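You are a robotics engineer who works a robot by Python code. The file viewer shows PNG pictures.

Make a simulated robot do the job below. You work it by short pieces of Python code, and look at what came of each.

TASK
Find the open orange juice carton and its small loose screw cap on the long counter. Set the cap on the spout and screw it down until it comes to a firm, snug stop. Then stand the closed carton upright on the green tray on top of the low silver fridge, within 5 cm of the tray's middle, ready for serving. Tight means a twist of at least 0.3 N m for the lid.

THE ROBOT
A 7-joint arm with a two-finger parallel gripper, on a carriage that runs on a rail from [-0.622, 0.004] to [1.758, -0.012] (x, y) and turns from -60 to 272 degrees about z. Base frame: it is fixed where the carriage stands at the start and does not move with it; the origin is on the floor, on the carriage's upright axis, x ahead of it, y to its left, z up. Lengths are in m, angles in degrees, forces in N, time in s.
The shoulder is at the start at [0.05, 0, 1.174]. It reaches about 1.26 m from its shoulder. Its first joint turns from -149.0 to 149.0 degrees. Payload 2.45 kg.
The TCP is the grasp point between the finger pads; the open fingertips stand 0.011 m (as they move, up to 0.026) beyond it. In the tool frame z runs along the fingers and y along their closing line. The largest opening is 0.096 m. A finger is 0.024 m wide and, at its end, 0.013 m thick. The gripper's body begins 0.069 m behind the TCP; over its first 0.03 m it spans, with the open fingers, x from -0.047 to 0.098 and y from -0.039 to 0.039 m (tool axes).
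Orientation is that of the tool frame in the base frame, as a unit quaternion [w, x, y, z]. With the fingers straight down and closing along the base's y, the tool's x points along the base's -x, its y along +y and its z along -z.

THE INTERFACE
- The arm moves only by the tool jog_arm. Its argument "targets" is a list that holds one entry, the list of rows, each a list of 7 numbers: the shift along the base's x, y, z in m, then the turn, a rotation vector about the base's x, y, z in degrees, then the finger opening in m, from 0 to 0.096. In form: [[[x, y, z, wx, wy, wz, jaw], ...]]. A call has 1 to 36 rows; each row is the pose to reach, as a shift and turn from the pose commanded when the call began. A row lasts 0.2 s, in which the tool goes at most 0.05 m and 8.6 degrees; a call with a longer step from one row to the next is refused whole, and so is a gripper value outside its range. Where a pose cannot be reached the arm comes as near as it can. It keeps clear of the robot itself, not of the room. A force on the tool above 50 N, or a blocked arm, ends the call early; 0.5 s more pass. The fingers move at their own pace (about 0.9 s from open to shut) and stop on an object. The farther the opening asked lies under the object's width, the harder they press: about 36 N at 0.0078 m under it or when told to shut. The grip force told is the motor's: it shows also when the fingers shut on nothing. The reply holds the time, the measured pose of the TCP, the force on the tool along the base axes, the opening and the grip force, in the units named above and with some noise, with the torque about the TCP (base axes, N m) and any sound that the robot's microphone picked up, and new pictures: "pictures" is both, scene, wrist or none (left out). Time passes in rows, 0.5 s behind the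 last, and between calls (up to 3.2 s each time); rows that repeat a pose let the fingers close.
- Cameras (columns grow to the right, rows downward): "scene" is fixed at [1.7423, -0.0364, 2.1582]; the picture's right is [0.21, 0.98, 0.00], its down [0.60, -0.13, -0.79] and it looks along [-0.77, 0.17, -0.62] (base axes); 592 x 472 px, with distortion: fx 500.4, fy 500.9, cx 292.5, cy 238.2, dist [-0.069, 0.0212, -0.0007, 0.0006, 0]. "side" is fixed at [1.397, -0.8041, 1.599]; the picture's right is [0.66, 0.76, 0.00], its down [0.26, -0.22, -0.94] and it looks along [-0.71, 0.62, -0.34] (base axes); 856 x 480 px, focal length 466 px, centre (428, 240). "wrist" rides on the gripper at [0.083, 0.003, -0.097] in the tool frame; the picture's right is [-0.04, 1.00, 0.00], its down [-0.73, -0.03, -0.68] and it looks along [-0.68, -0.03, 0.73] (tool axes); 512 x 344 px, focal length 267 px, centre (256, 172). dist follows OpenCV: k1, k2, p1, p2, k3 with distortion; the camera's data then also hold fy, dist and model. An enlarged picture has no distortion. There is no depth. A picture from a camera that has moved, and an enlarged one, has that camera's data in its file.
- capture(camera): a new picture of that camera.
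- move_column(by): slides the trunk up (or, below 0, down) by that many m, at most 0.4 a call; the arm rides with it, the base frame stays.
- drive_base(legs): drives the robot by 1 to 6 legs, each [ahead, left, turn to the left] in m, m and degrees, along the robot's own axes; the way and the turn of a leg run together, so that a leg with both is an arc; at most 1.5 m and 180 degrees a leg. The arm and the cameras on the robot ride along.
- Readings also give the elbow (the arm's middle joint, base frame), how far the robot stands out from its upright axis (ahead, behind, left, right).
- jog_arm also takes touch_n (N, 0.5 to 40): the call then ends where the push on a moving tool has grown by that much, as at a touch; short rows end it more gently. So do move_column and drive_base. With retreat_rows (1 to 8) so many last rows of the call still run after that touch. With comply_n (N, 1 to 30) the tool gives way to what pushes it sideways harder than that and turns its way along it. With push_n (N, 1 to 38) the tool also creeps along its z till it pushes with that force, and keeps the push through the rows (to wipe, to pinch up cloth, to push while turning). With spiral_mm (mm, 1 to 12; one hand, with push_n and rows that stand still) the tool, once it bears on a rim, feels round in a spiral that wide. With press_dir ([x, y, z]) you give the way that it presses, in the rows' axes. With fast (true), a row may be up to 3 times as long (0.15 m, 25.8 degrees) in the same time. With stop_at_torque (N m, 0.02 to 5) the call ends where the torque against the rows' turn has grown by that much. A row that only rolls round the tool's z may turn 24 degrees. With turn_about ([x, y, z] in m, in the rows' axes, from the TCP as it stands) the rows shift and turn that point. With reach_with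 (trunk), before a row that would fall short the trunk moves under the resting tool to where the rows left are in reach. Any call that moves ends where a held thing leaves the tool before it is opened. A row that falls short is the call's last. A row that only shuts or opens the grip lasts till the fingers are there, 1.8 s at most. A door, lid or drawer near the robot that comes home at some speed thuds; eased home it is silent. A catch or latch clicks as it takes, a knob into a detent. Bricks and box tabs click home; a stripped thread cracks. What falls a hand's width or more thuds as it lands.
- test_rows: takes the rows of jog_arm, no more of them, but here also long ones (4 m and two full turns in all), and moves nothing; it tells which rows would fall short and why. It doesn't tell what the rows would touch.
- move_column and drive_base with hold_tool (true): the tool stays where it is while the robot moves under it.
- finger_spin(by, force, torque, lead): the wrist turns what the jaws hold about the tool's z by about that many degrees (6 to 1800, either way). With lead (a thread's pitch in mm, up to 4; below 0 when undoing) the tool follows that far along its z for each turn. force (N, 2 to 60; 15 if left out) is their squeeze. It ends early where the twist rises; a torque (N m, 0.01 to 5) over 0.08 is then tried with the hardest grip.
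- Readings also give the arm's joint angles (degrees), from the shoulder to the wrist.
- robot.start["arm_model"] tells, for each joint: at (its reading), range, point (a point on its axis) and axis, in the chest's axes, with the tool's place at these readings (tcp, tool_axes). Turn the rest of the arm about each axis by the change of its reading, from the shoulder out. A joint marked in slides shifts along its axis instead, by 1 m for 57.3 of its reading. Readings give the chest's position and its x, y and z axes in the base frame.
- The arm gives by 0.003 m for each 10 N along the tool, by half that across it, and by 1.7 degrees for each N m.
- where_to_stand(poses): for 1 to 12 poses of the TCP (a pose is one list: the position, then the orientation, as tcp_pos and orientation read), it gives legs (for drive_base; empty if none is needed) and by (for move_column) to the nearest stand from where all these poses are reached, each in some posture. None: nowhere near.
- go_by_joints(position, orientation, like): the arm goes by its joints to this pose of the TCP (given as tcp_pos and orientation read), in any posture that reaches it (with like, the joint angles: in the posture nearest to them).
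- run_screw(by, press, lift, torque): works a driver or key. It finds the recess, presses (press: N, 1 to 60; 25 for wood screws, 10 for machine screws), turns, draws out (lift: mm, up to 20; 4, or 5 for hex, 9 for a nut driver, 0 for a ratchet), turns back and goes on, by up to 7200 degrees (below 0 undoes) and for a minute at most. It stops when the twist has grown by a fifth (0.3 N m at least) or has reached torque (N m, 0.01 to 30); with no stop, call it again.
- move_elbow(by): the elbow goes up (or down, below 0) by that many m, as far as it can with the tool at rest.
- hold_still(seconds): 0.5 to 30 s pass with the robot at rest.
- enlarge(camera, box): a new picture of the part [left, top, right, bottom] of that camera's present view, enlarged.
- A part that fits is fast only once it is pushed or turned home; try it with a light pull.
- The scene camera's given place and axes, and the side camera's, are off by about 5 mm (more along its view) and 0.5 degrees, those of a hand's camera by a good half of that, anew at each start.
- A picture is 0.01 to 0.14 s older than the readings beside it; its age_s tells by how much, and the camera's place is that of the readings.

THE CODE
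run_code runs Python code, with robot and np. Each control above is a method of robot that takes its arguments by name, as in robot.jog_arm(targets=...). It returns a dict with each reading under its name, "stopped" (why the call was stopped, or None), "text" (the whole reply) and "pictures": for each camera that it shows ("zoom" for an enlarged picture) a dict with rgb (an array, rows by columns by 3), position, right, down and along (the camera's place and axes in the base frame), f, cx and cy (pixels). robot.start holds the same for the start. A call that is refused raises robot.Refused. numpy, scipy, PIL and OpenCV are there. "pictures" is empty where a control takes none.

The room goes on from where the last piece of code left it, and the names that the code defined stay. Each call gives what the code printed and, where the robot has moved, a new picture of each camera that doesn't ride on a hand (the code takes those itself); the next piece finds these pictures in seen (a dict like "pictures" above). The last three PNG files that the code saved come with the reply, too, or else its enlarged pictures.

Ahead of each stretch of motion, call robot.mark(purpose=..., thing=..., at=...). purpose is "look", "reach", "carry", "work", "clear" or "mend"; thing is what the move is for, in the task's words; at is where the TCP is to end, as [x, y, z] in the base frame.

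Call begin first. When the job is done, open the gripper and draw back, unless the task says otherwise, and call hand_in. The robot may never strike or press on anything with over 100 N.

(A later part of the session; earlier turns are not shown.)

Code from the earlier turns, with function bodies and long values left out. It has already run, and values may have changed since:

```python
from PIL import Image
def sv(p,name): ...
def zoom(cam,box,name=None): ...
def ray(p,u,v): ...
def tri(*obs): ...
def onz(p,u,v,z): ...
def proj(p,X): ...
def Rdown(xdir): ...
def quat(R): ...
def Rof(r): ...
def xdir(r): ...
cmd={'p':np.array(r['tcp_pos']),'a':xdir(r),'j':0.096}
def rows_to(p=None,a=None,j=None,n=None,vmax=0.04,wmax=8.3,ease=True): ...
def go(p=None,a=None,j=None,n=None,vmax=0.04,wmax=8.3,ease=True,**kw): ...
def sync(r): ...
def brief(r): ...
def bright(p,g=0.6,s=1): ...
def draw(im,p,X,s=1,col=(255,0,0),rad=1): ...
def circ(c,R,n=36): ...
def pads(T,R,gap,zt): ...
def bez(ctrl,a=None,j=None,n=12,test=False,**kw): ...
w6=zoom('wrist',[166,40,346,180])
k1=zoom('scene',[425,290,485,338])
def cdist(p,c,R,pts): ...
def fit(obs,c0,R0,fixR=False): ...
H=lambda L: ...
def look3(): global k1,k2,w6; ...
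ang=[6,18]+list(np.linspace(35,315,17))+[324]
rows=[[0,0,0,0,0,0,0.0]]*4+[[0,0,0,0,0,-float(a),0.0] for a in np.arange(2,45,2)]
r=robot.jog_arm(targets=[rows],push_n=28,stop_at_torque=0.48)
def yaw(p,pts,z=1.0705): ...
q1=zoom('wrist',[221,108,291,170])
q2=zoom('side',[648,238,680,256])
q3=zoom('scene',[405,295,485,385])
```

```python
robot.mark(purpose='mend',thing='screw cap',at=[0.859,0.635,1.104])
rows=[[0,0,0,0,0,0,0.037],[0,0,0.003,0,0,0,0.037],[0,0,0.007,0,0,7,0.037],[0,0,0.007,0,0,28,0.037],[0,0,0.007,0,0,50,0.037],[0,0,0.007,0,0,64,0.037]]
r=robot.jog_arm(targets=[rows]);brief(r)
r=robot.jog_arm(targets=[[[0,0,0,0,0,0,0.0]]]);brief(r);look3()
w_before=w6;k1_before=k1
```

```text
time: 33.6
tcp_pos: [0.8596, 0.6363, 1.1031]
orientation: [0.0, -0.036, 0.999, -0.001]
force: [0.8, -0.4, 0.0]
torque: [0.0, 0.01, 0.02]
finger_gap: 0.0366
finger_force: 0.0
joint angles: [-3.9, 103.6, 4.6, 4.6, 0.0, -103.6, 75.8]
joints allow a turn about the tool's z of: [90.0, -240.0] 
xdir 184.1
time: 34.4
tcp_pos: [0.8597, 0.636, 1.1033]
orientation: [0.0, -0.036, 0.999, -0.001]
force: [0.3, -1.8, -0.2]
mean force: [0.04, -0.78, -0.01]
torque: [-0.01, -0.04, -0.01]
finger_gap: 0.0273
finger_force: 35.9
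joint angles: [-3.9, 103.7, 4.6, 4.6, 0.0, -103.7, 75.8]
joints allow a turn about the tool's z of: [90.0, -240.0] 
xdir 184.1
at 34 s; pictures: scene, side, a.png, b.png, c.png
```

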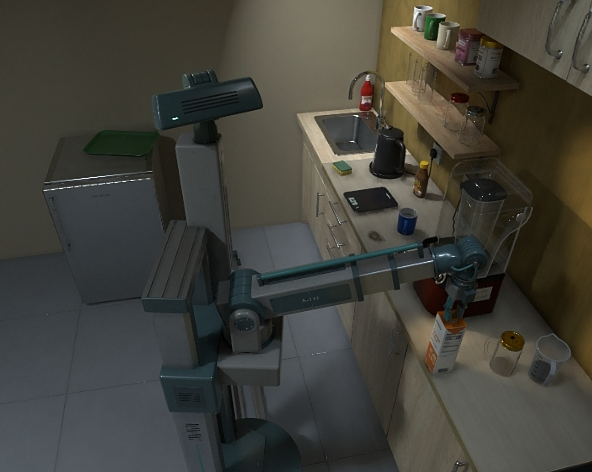

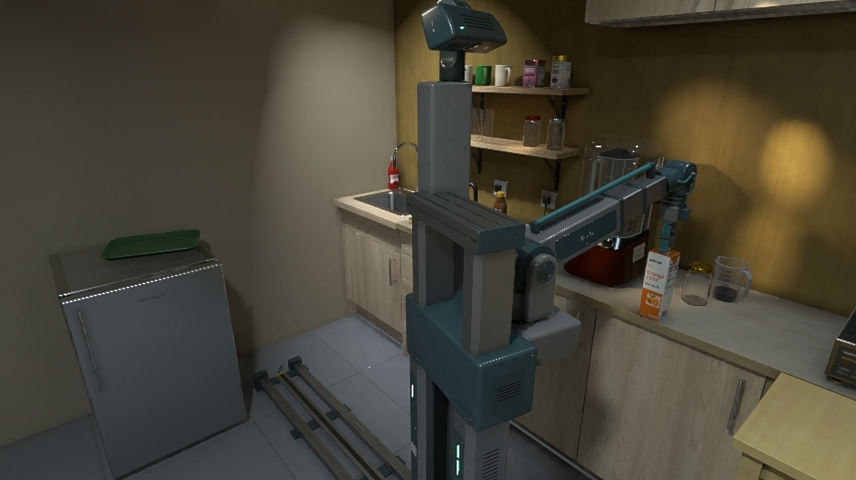

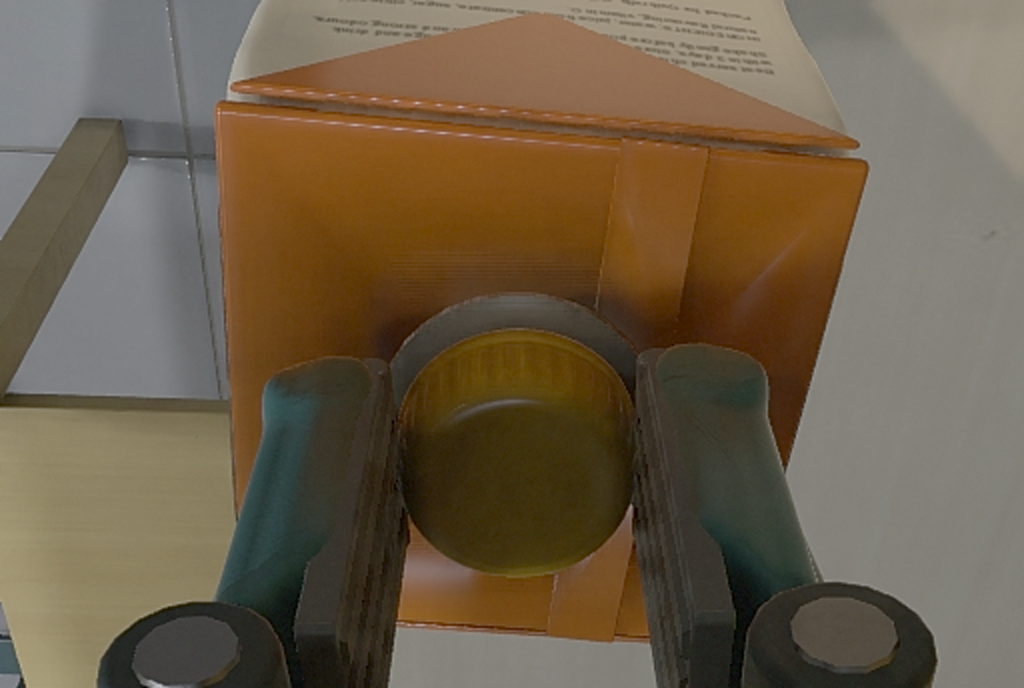

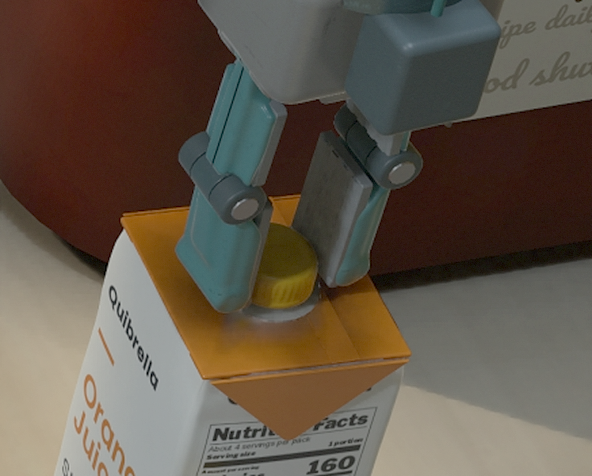

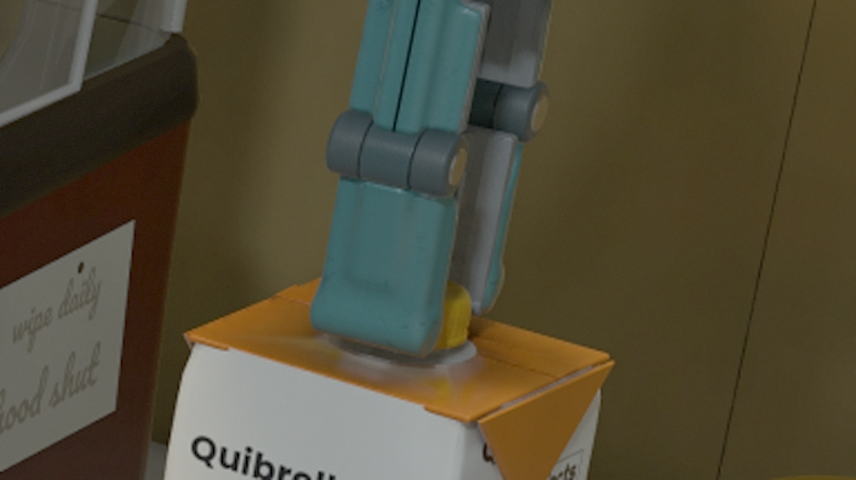

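```python
robot.mark(purpose='work',thing='screw cap',at=[0.859,0.635,1.103])
dz=-0.007
rows=[[0,0,-0.004,0,0,0,0.0],[0,0,dz,0,0,0,0.0]]+[[0,0,dz,0,0,-a,0.0] for a in (2,5,8,11,13,13)]
r=robot.jog_arm(targets=[rows],stop_at_torque=0.48)
brief(r);look3()
```

```text
time: 36.2
tcp_pos: [0.8597, 0.6365, 1.1031]
orientation: [0.0, 0.072, 0.997, 0.003]
force: [0.9, 0.7, 18.6]
torque: [0.2, 0.04, 0.32]
finger_gap: 0.0273
finger_force: 36.1
joint angles: [-3.9, 103.6, 4.5, 4.5, 0.0, -103.2, 88.1]
joints allow a turn about the tool's z of: [80.0, -260.0] 
xdir 171.7
at 36 s; pictures: scene, side, a.png, b.png, c.png
```

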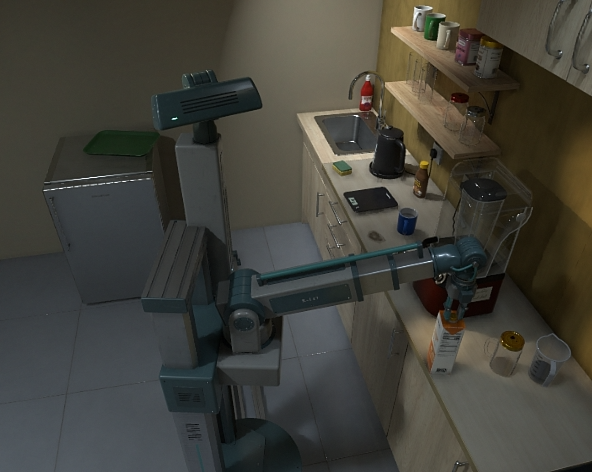

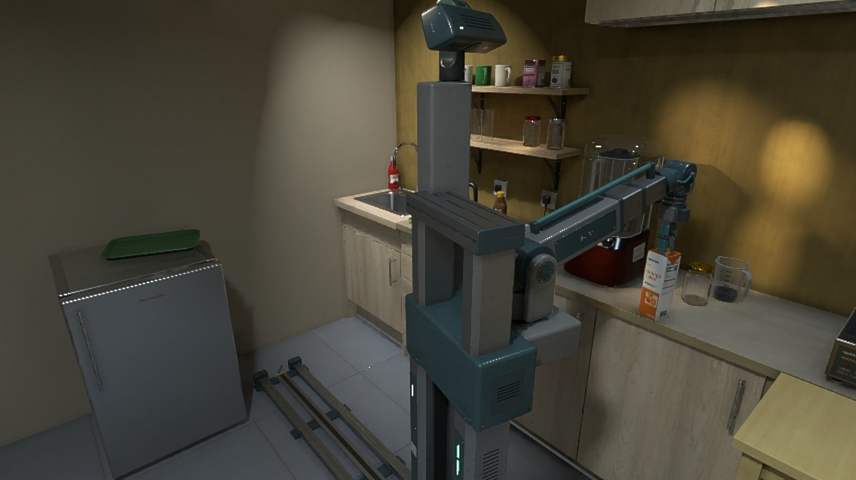

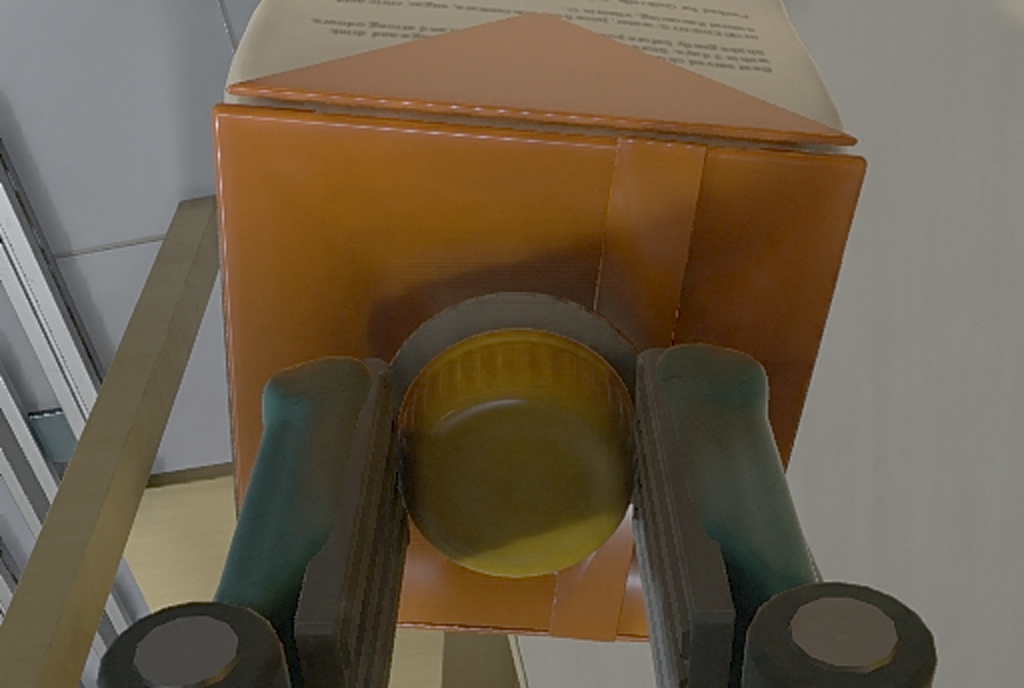

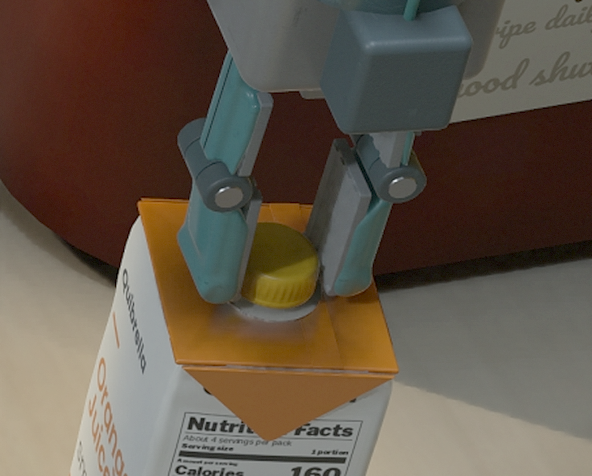

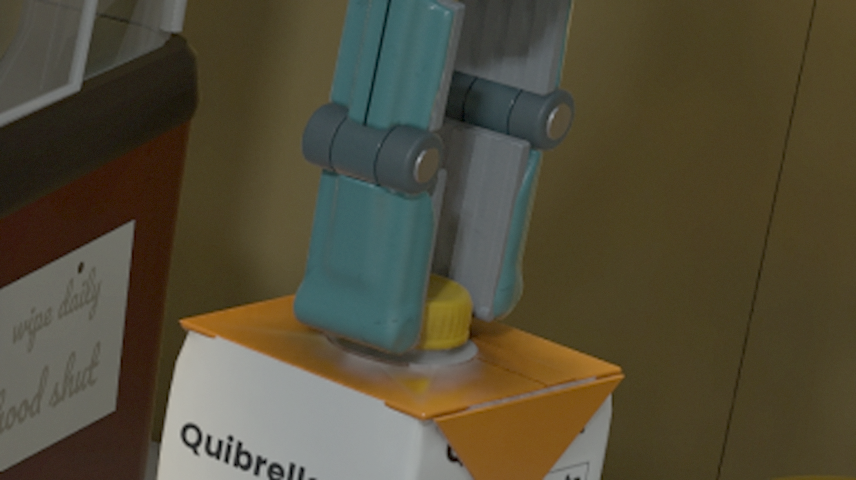

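```python
dz=-0.003
rows=[[0,0,dz,0,0,0,0.0]]+[[0,0,dz,0,0,-a,0.0] for a in (1.5,4,6,8,8)]
r=robot.jog_arm(targets=[rows],stop_at_torque=0.22)
brief(r);look3()
```

```text
time: 37.9
tcp_pos: [0.8594, 0.6356, 1.1031]
orientation: [0.001, 0.141, 0.99, 0.001]
force: [0.0, -1.8, 25.3]
torque: [-0.07, 0.01, 0.35]
finger_gap: 0.0271
finger_force: 36.1
joint angles: [-3.9, 103.4, 4.6, 4.6, -0.1, -103.3, 96.1]
joints allow a turn about the tool's z of: [70.0, -260.0] 
xdir 163.8
at 38 s; pictures: scene, side, a.png, b.png, c.png
```

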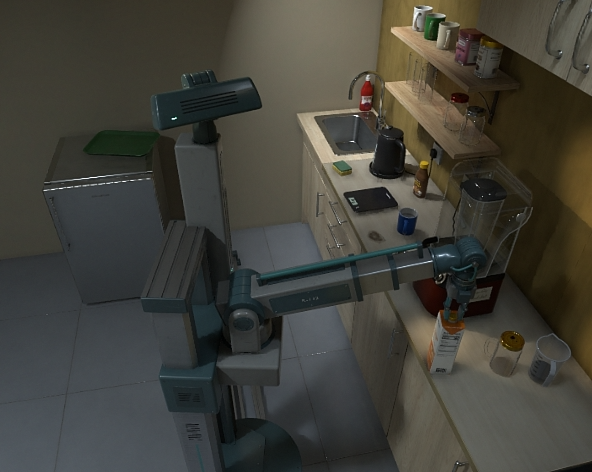

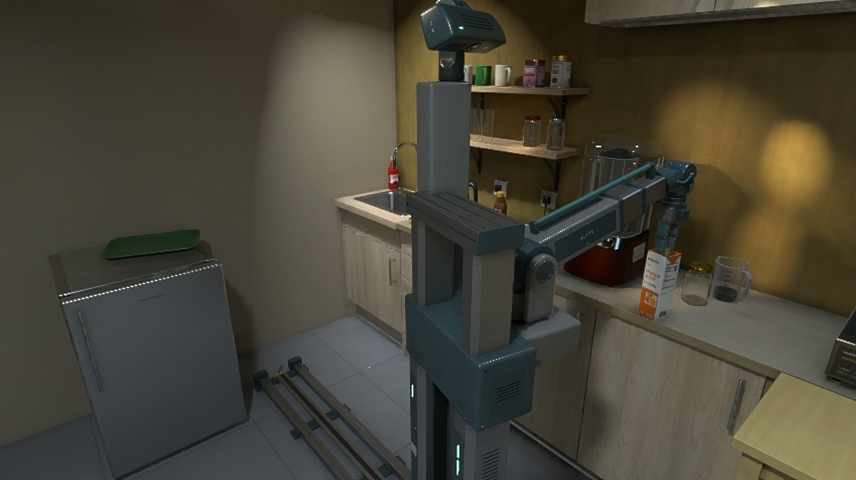

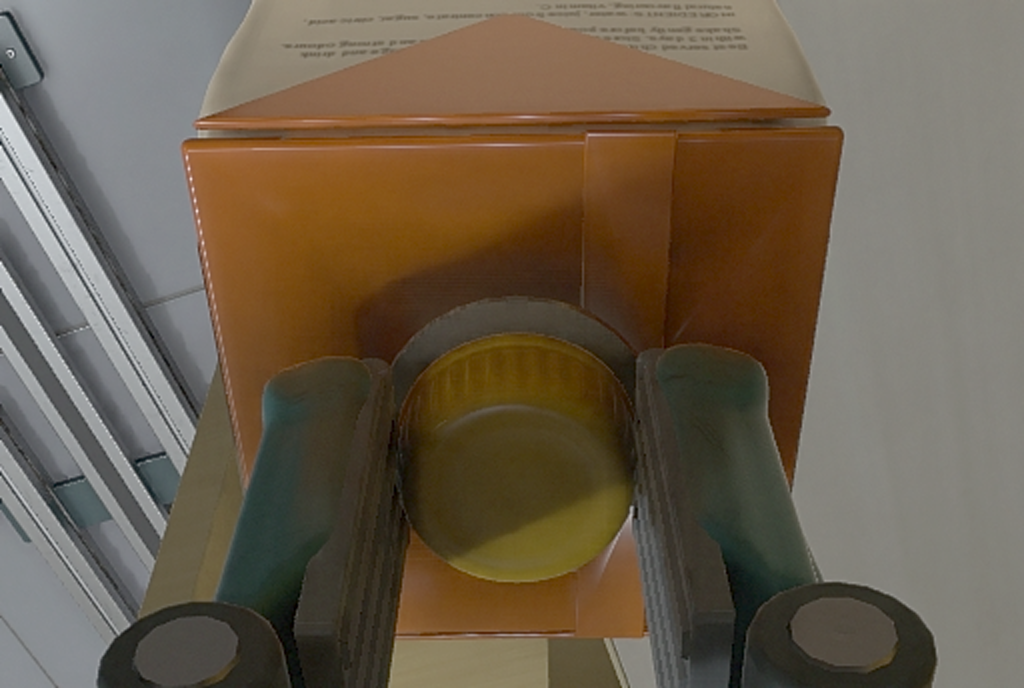

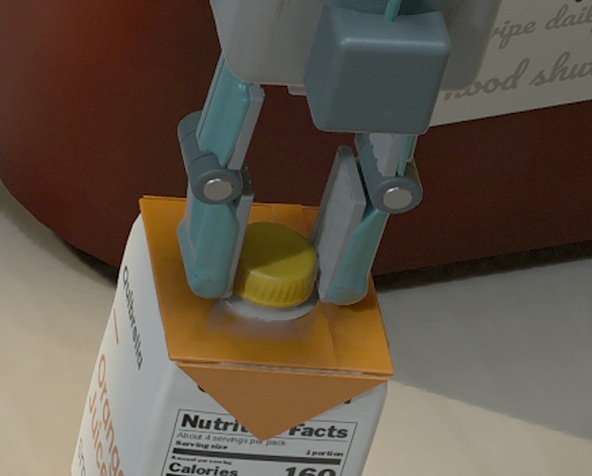

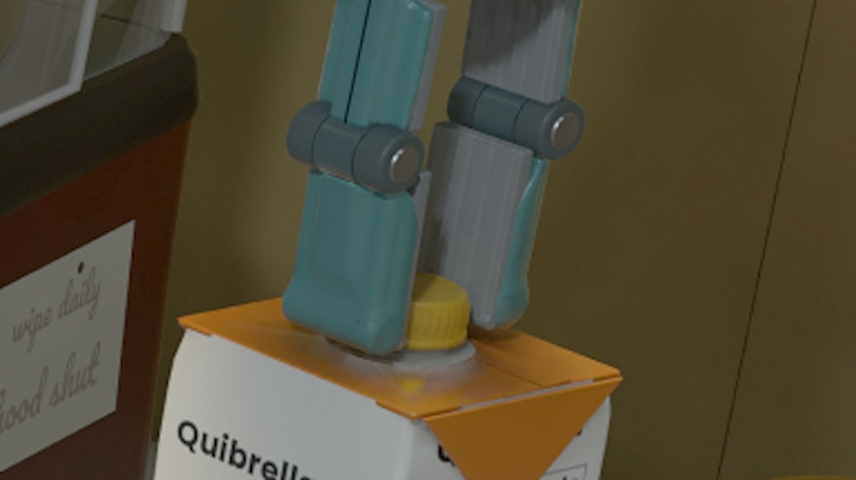

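```python
rows=[[0,0,0,0,0,-a,0.0] for a in (2,4.5,7,9)]
r=robot.jog_arm(targets=[rows],stop_at_torque=0.2)
brief(r);look3()
```

```text
time: 39.4
tcp_pos: [0.8594, 0.6356, 1.1027]
orientation: [0.001, 0.217, 0.976, 0.001]
force: [-1.0, -0.4, 21.7]
torque: [-0.06, -0.01, 0.37]
finger_gap: 0.0271
finger_force: 36.4
joint angles: [-3.9, 103.4, 4.6, 4.6, -0.1, -103.4, 104.8]
joints allow a turn about the tool's z of: [60.0, -270.0] 
xdir 154.9
at 39 s; pictures: scene, side, a.png, b.png, c.png
```

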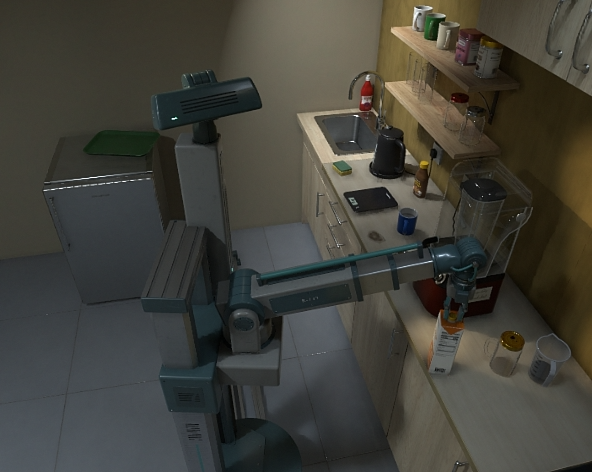

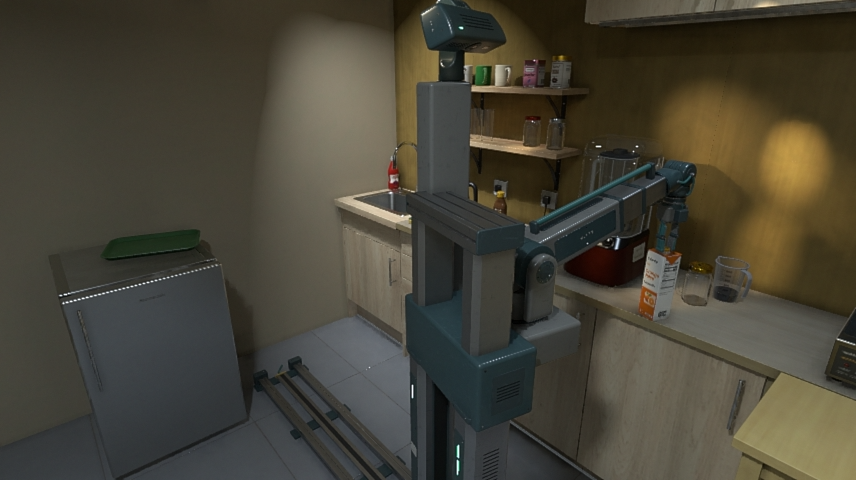

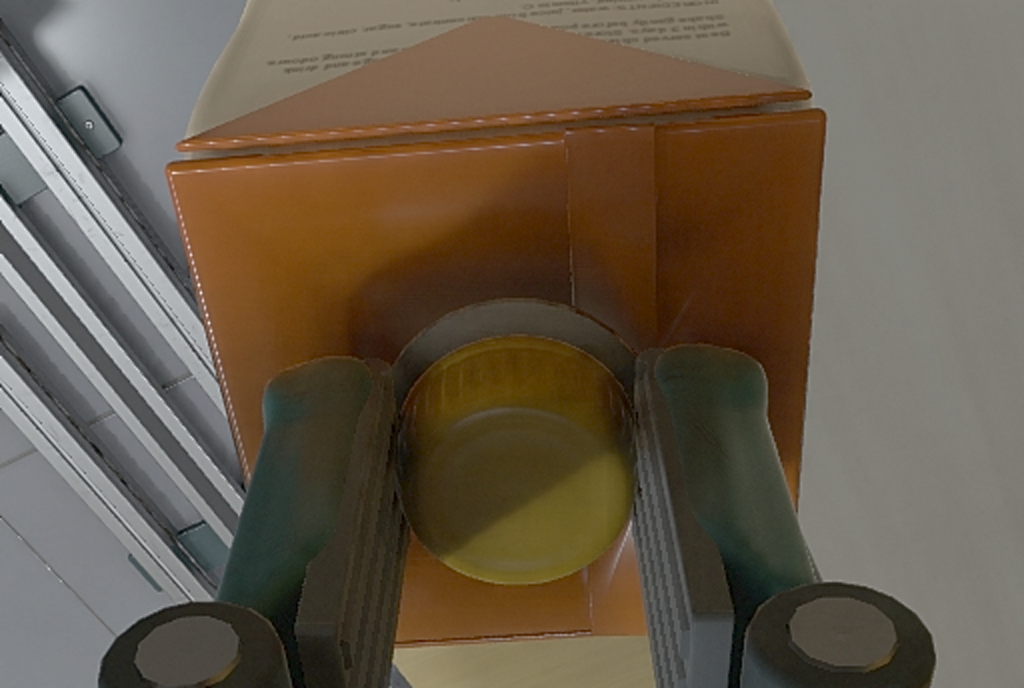

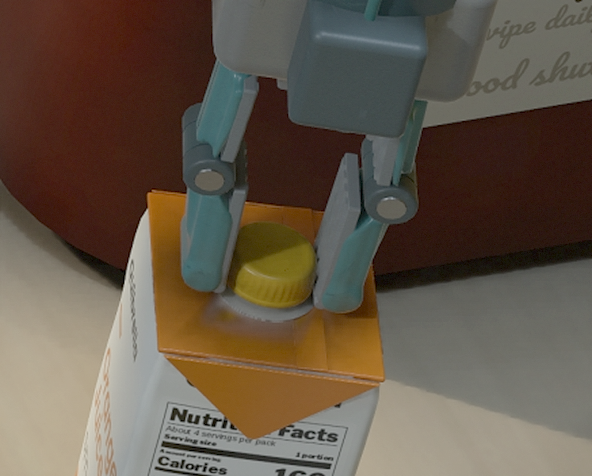

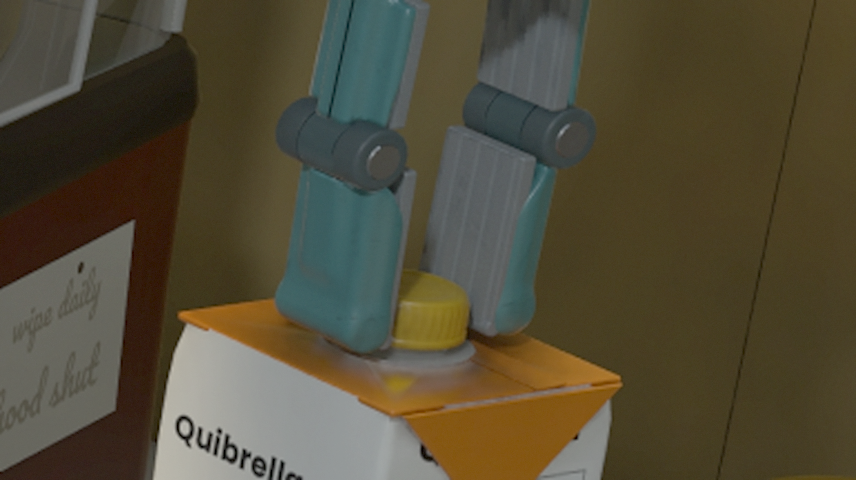

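```python
print(yaw(k1,[(148,194),(158,351),(382,378),(366,218)]))
a,b=[onz(w6,*q,1.0705) for q in H([(166,165),(824,110)])];print(np.degrees(np.arctan2(*(b-a)[1::-1])),np.linalg.norm(b-a))
t1=zoom('scene',[75,110,170,180]);Image.fromarray(bright(t1,0.55,2)).save('a.png')
t2=zoom('side',[92,212,212,280]);Image.fromarray(bright(t2,0.55,1)).save('b.png')
```

```text
(np.float64(-23.079068223578435), np.float64(-21.37170549850245), array([0.8603, 0.6345, 1.0705]), np.float64(0.06588448163693918), np.float64(0.06537651560490987))
67.44058600934542 0.06525306402803348
at 39 s; pictures: a.png, b.png
```

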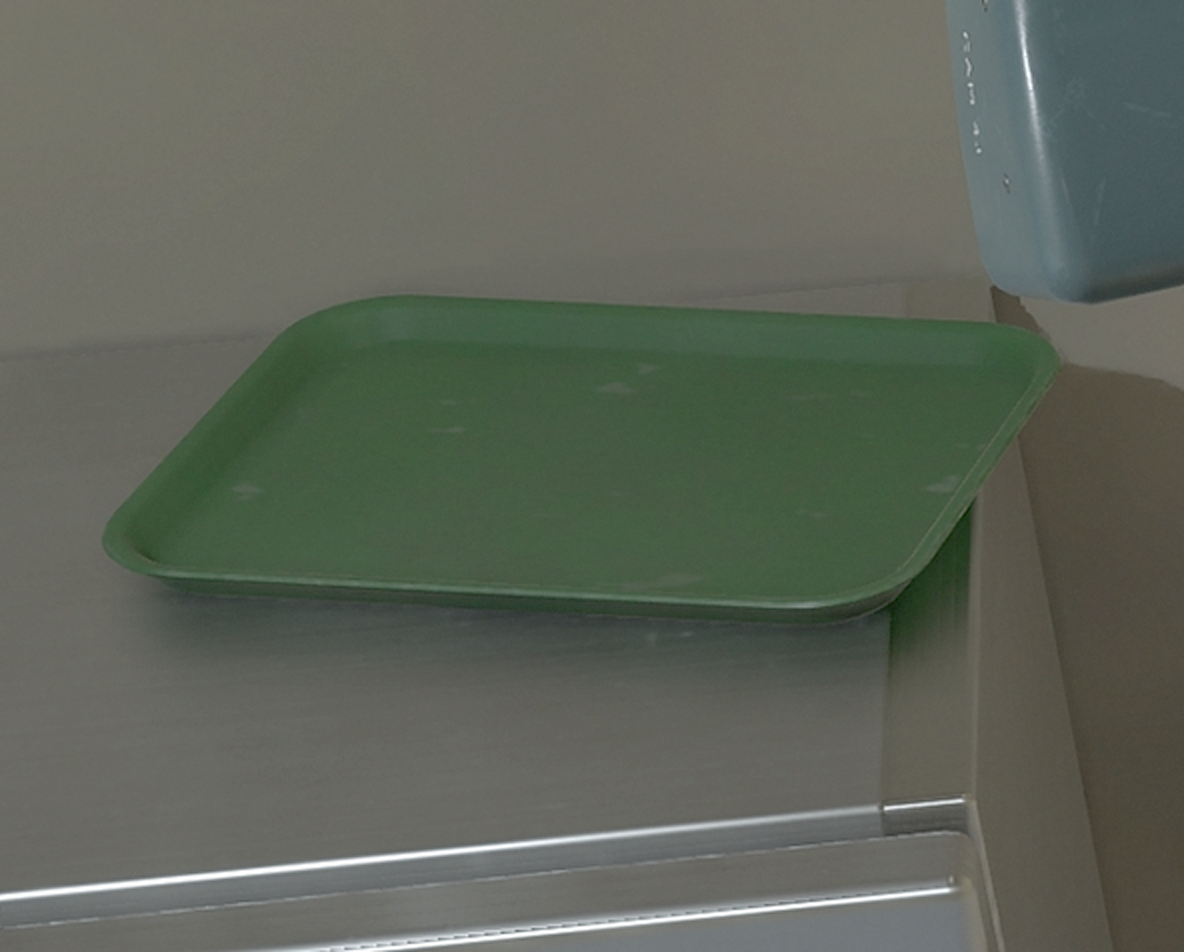

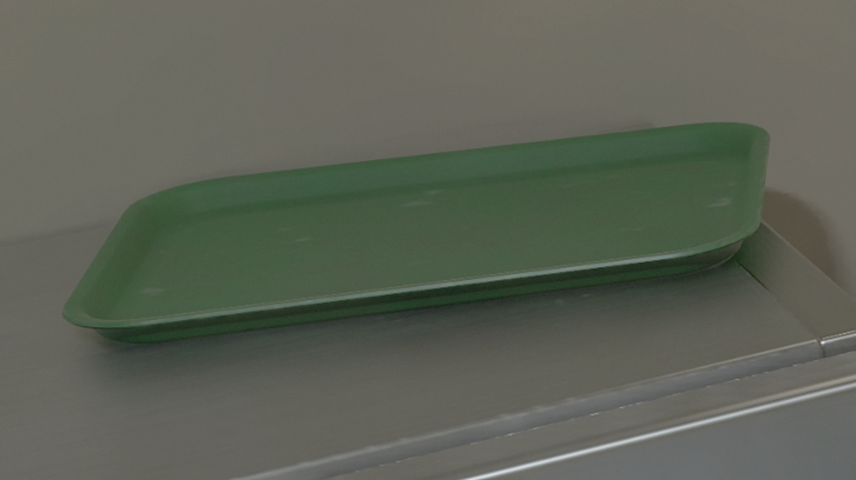

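```python
for a,b in [((247,489),(153,291)),((615,387),(417,203)),((943,486),(720,202)),((450,430),(298,241))]:
    print(tri((t1,*H(a)),(t2,*b)))
def inter(l1,l2):
    h=lambda l:np.cross([*l[0],1],[*l[1],1]);x=np.cross(h(l1),h(l2));return x[:2]/x[2]
for p,E in((t1,[H([(200,580),(800,608)]),H([(935,558),(1048,387)]),H([(430,295),(980,322)]),H([(115,515),(280,338)])]),(t2,[[(130,327),(690,254)],[(761,215),(769,145)],[(220,178),(690,124)],[(68,300),(122,215)]])):
    C=np.array([onz(p,*inter(E[i],E[(i+1)%4]),0.861) for i in range(4)]);print(C,C.mean(0))
robot.mark(purpose='reach',thing='orange juice carton',at=[0.859,0.635,1.045])
rows=[[0,0,0.0075,0,0,0.5,0.0],[0,0,0.0075,0,0,0.5,0.096]]
r=robot.jog_arm(targets=[rows]);brief(r)
assert r['finger_gap']>0.088
cmd['a']=155;sync(r);cmd['j']=0.096
r=go([cmd['p'][0],cmd['p'][1],1.045],157.5,n=5)
brief(r)
w=robot.capture(camera='wrist')['pictures']['wrist'];Image.fromarray(bright(w,0.6,2)).save('a.png')
k2=zoom('side',[615,215,715,285]);Image.fromarray(bright(k2,0.6,1)).save('c.png')
```

```text
(array([-0.9636, -0.5995,  0.8422]), [0.0011, 0.0011])
(array([-1.0323, -0.4376,  0.8432]), [0.0011, 0.0011])
(array([-0.8956, -0.2842,  0.8443]), [0.0003, 0.0003])
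(array([-1.0073, -0.5122,  0.8414]), [0.0008, 0.0008])
[[-0.7445 -0.2993  0.861 ]
 [-1.0139 -0.215   0.861 ]
 [-1.1333 -0.5754  0.861 ]
 [-0.8607 -0.6659  0.861 ]] [-0.9381 -0.4389  0.861 ]
[[-0.7434 -0.3016  0.861 ]
 [-1.0122 -0.2138  0.861 ]
 [-1.1271 -0.5781  0.861 ]
 [-0.8555 -0.6662  0.861 ]] [-0.9346 -0.4399  0.861 ]
time: 40.4
tcp_pos: [0.8603, 0.6344, 1.1013]
orientation: [0.001, 0.22, 0.976, 0.001]
force: [0.6, -0.5, 0.1]
torque: [-0.01, -0.03, 0.02]
finger_gap: 0.096
finger_force: 0.0
joint angles: [-3.8, 103.4, 4.5, 4.5, -0.1, -103.3, 105.2]
joints allow a turn about the tool's z of: [60.0, -270.0] 
xdir 154.6
time: 41.9
tcp_pos: [0.8605, 0.6359, 1.044]
orientation: [0.001, 0.197, 0.98, 0.0]
force: [0.2, 0.4, -0.5]
torque: [0.02, 0.04, 0.03]
finger_gap: 0.096
finger_force: 0.1
joint angles: [-3.8, 98.1, 4.2, 4.2, -0.1, -98.2, 102.5]
joints allow a turn about the tool's z of: [70.0, -270.0] 
xdir 157.3
at 42 s; pictures: scene, side, a.png, c.png
```

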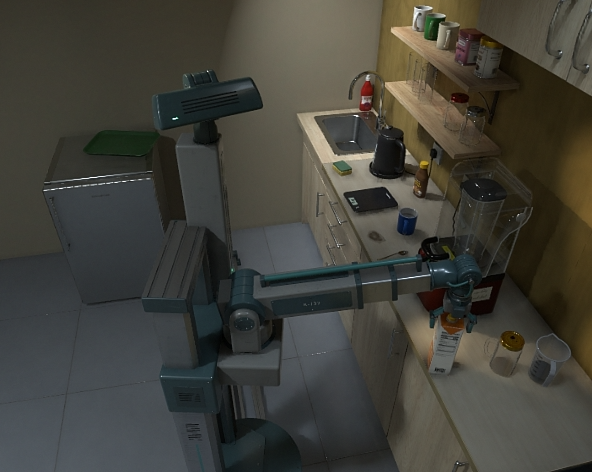

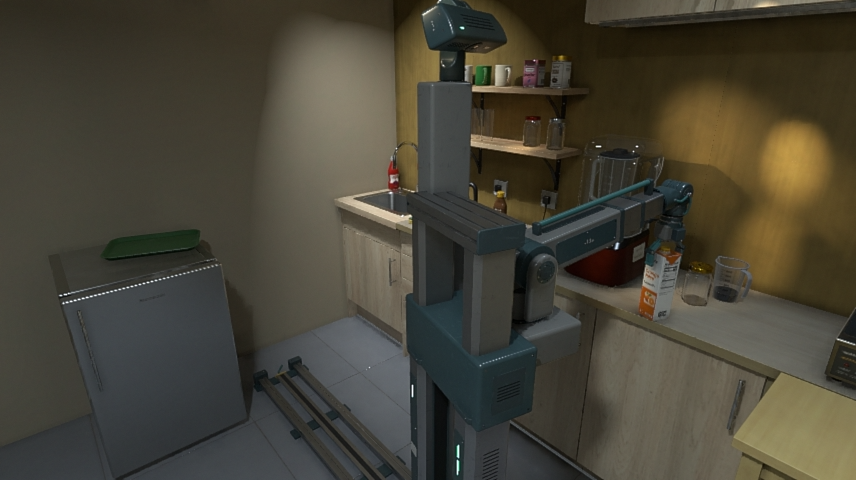

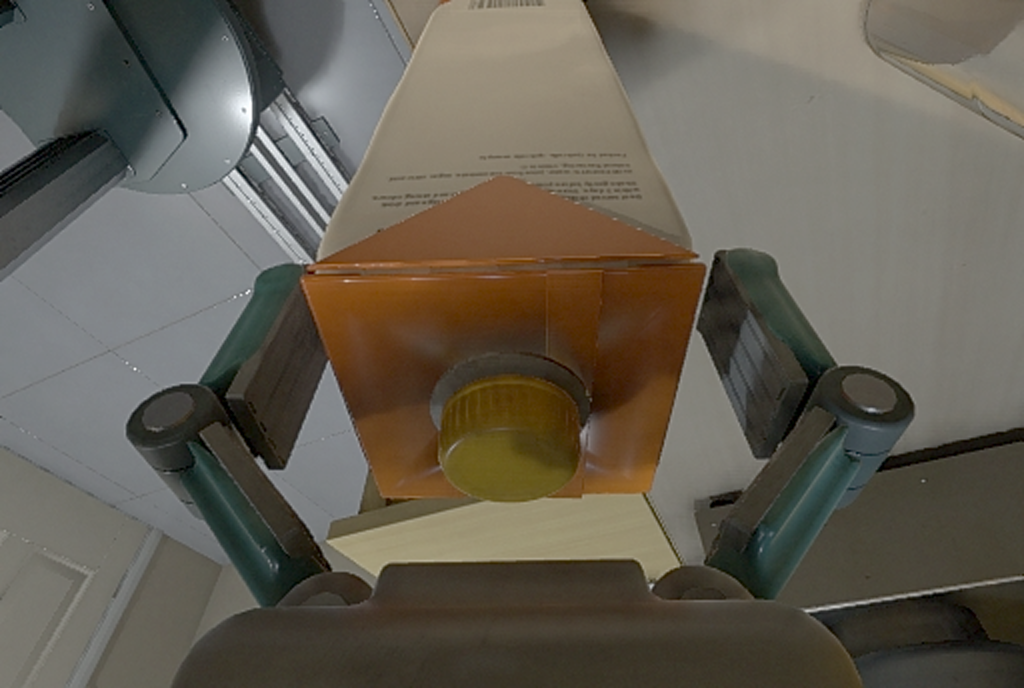

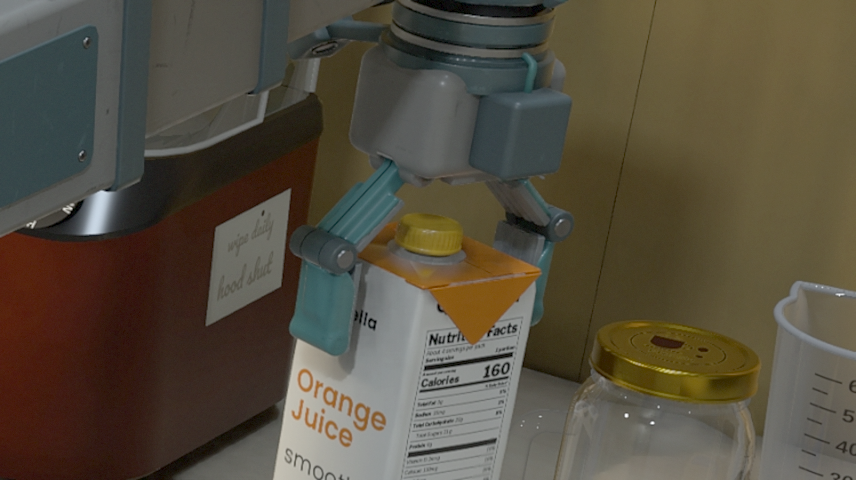

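```python
d=[-0.0005,-0.0012,0]
r=robot.jog_arm(targets=[[d+[0,0,0,0.08],d+[0,0,0,0.0595]]]);cmd['p']=cmd['p']+d;cmd['j']=0.0595
brief(r);r_cg=r
assert r['finger_force']>18
robot.mark(purpose='carry',thing='orange juice carton',at=[-0.936,-0.439,1.037])
C=np.array(r['chest position'][:2]);u=(cmd['p'][:2]-C);u/=np.linalg.norm(u)
e=C+u*0.535
r=bez([[cmd['p'][0],cmd['p'][1],1.105],[e[0],e[1],1.108]],n=8)
brief(r)
w=robot.capture(camera='wrist')['pictures']['wrist'];Image.fromarray(bright(w,0.6,2)).save('a.png')
```

```text
time: 42.7
tcp_pos: [0.8608, 0.6355, 1.0448]
orientation: [0.001, 0.197, 0.98, 0.001]
force: [-0.2, -0.9, -0.4]
torque: [0.0, 0.01, 0.02]
finger_gap: 0.068
finger_force: 28.2
joint angles: [-3.8, 98.2, 4.2, 4.2, -0.1, -98.1, 102.5]
joints allow a turn about the tool's z of: [70.0, -270.0] 
xdir 157.3
time: 45.1
tcp_pos: [0.8376, 0.5215, 1.1079]
orientation: [0.002, 0.197, 0.98, 0.0]
force: [0.3, 0.1, -9.5]
torque: [-0.03, 0.0, 0.03]
finger_gap: 0.068
finger_force: 35.7
joint angles: [-4.1, 107.3, 1.3, 1.3, -0.2, -107.2, 102.7]
joints allow a turn about the tool's z of: [70.0, -270.0] 
xdir 157.3
at 45 s; pictures: scene, side, a.png
```

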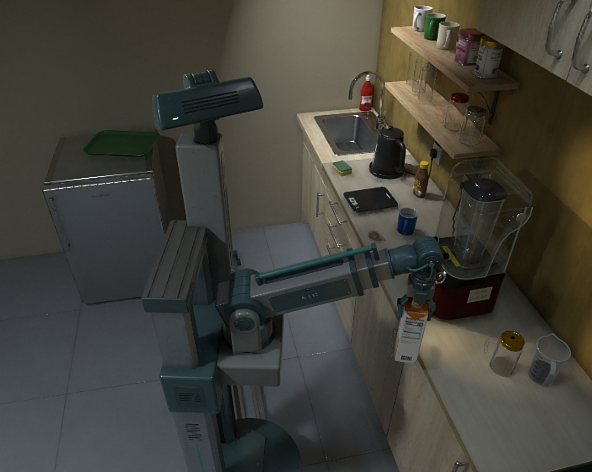

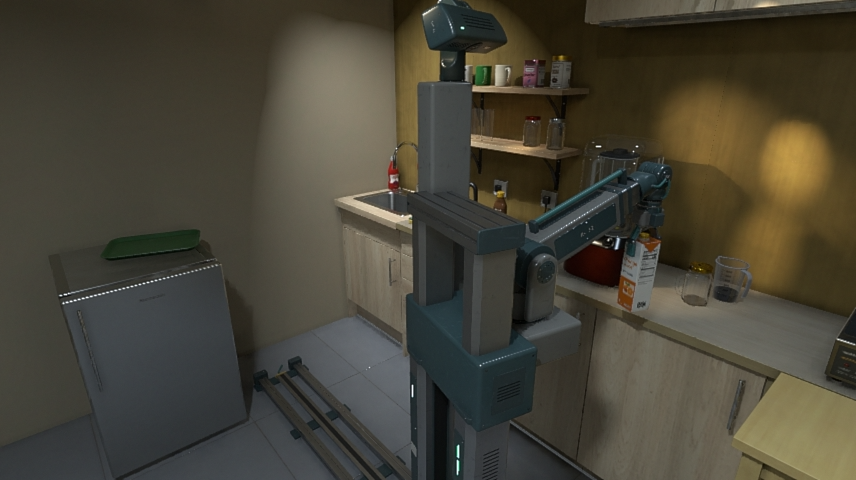

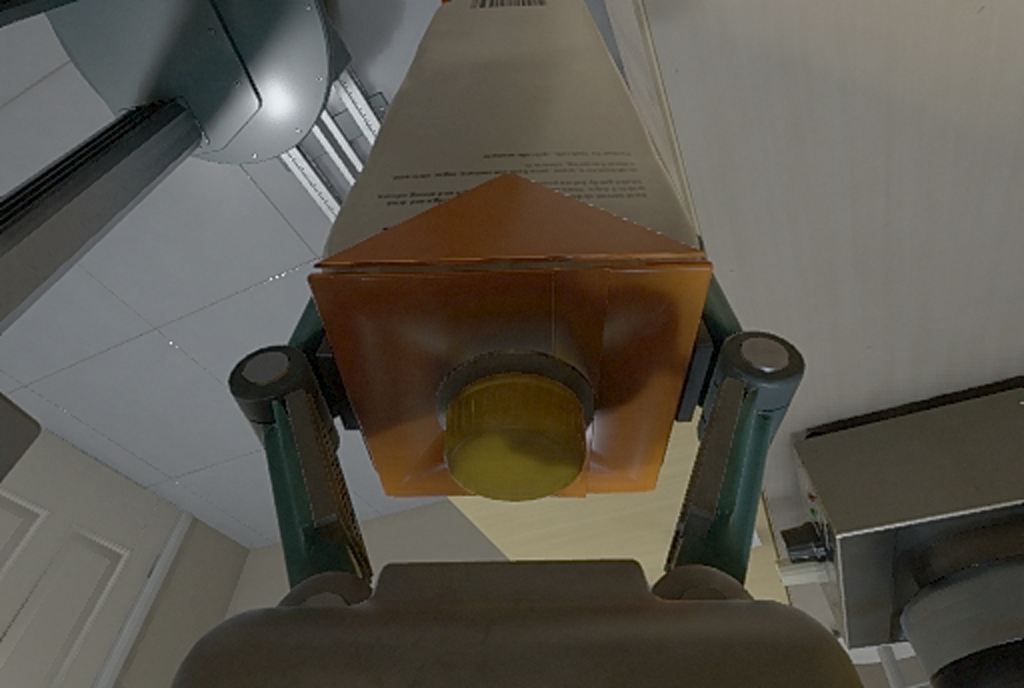

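```python
th=np.radians(134);h=np.radians(75.95);D=np.array([-1.021,0.007])
Dl=np.array([[np.cos(h),np.sin(h)],[-np.sin(h),np.cos(h)]])@D
M=np.array([[np.sin(th),-(1-np.cos(th))],[1-np.cos(th),np.sin(th)]])/th
v=np.linalg.solve(M,Dl);print(v)
r=robot.drive_base(legs=[[float(v[0]),float(v[1]),134]]);print(r['text'],xdir(r))
w=robot.capture(camera='wrist')['pictures']['wrist'];Image.fromarray(bright(w,0.6,2)).save('a.png')
```

```text
[1.0405 0.7744]
time: 51.5
tcp_pos: [-0.7324, -0.2911, 1.1082]
orientation: [0.0, 0.824, -0.567, -0.001]
force: [-0.1, 0.5, -8.5]
torque: [-0.02, 0.01, -0.02]
finger_gap: 0.068
finger_force: 35.5
joint angles: [-4.0, 107.2, 1.3, 1.3, -0.2, -107.2, 102.7]
elbow: [-0.6548, -0.2368, 1.2926]
trunk travel left (down, up): [-0.679, 0.031]
robot x, y, heading: [-0.285, 0.0038, -150.6]
stands out: [0.589, 2.013, 1.232, 0.379]
chest position: [-0.2876, 0.0021, 1.1747]
chest axes: [[-0.8694, -0.4941, -0.0003], [0.4941, -0.8694, 0.0004], [-0.0005, 0.0002, 1.0]]
cut short: leg 1 290.9356973840304
at 51 s; pictures: scene, side, a.png
```

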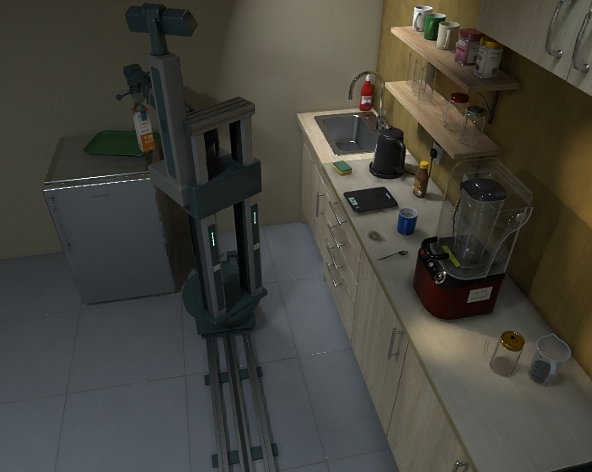

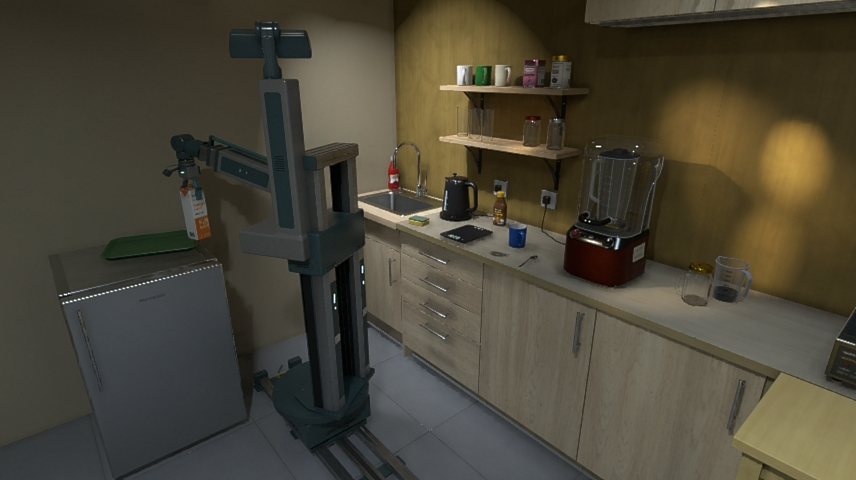

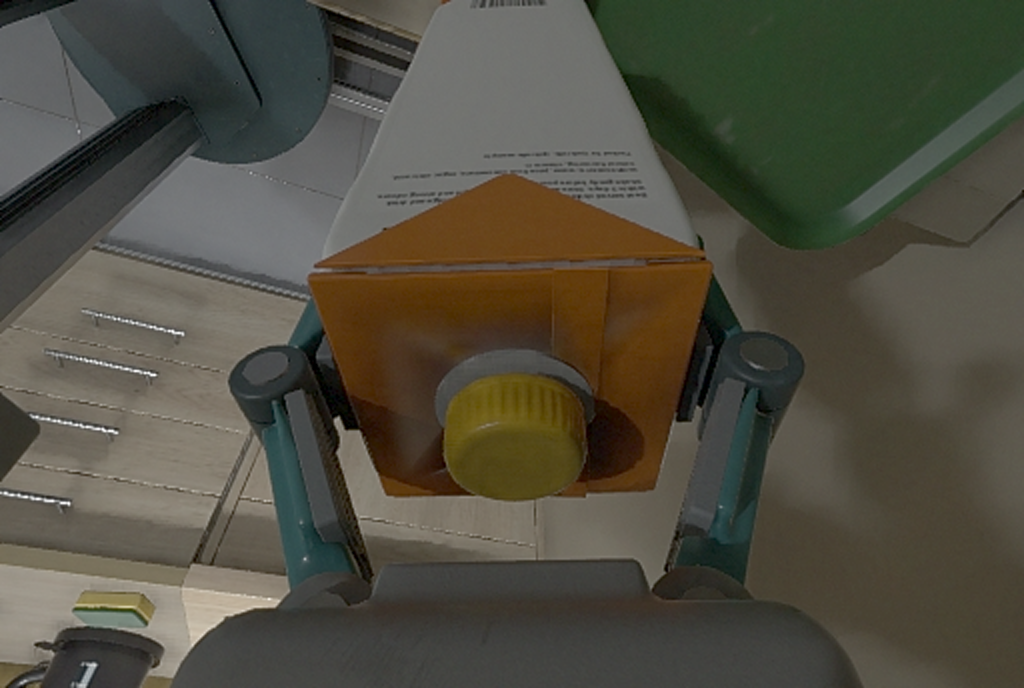

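```python
X,res=tri((t1,*H((943,486))),(t2,720,202),(w,*H((722,128))));print(X,res,onz(w,*H((722,128)),0.844))
assert np.linalg.norm(X-[-0.8956,-0.2842,0.8443])<0.03
off=X-np.array([-0.8956,-0.2842,0.8443]);tray=np.array([-0.936,-0.439,0.843])+off;print(tray)
cmd['a']=291;sync(r)
zt=tray[2]+(1.0445-0.85)
robot.mark(purpose='carry',thing='orange juice carton',at=[float(tray[0]),float(tray[1]),float(zt)])
r=bez([[tray[0],tray[1],1.112],[tray[0],tray[1],zt+0.018]],n=10)
brief(r)
t3=zoom('side',[72,170,232,280]);Image.fromarray(bright(t3,0.55,1)).save('b.png')
t4=zoom('scene',[65,80,180,175]);Image.fromarray(bright(t4,0.55,1)).save('a.png')
```

```text
[-0.8837 -0.2846  0.8489] [0.002, 0.0024, 0.0013] [-0.8851 -0.2826  0.844 ]
[-0.9241 -0.4394  0.8476]
time: 54.4
tcp_pos: [-0.9243, -0.4385, 1.0597]
orientation: [-0.001, 0.823, -0.568, -0.002]
force: [0.5, -0.2, -9.0]
torque: [0.01, 0.0, -0.02]
finger_gap: 0.068
finger_force: 35.8
joint angles: [-5.4, 98.1, 7.8, 7.8, -0.2, -98.1, 104.1]
joints allow a turn about the tool's z of: [60.0, -270.0] 
xdir 290.8
at 54 s; pictures: scene, side, b.png, a.png
```

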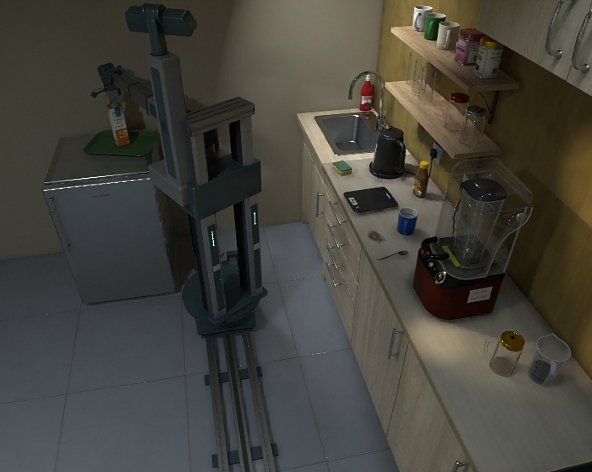

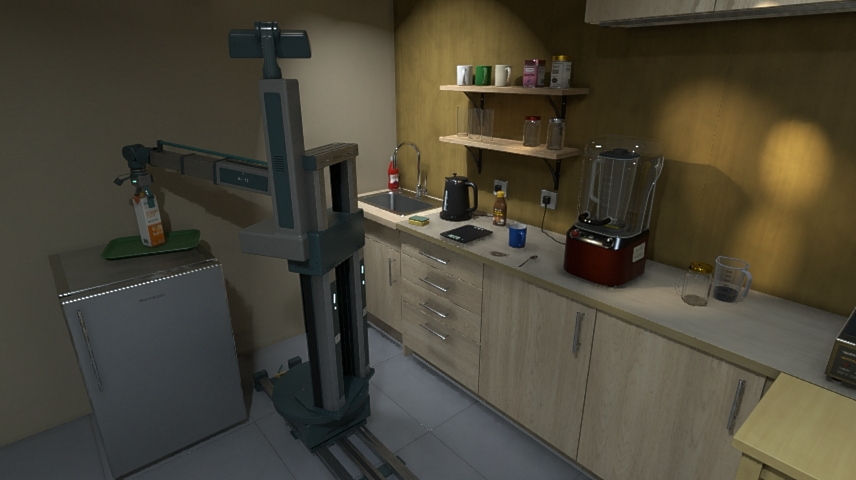

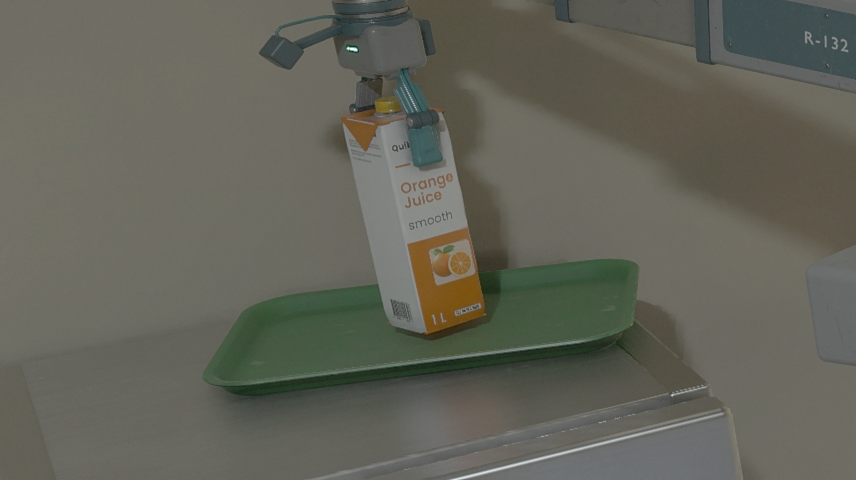

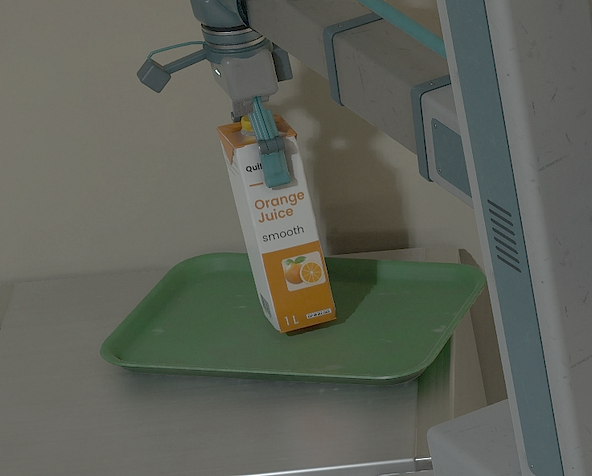

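```python
A=tri((t4,281,333),(t3,427,334));B=tri((t4,337,319),(t3,486,316));print(A,B)
m=(A[0]+B[0])/2;n=np.array([np.cos(np.radians(20.8)),np.sin(np.radians(20.8)),0]);print('centre',m-0.033*n)
rows=[[0,0,float(z),0,0,0,0.0595] for z in [-0.005,-0.010,-0.014]+list(np.arange(-0.016,-0.0361,-0.002))]
r=robot.jog_arm(targets=[rows],touch_n=9)
brief(r)
```

```text
(array([-0.9   , -0.4571,  0.8564]), [0.0007, 0.0007]) (array([-0.9241, -0.3967,  0.855 ]), [0.0008, 0.0008])
centre [-0.9429 -0.4386  0.8557]
time: 56.1
tcp_pos: [-0.924, -0.4399, 1.0469]
orientation: [0.0, 0.823, -0.568, -0.001]
force: [0.0, 0.2, -7.7]
torque: [0.02, 0.02, 0.04]
finger_gap: 0.068
finger_force: 35.3
joint angles: [-5.4, 97.1, 7.8, 7.8, -0.2, -97.1, 104.2]
joints allow a turn about the tool's z of: [60.0, -270.0]
stopped in row 6: the force on the tool changed by as much as was asked; the commanded pose now lies on the row's line, as far along as the tool got 
xdir 290.8
at 56 s; pictures: scene, side
```

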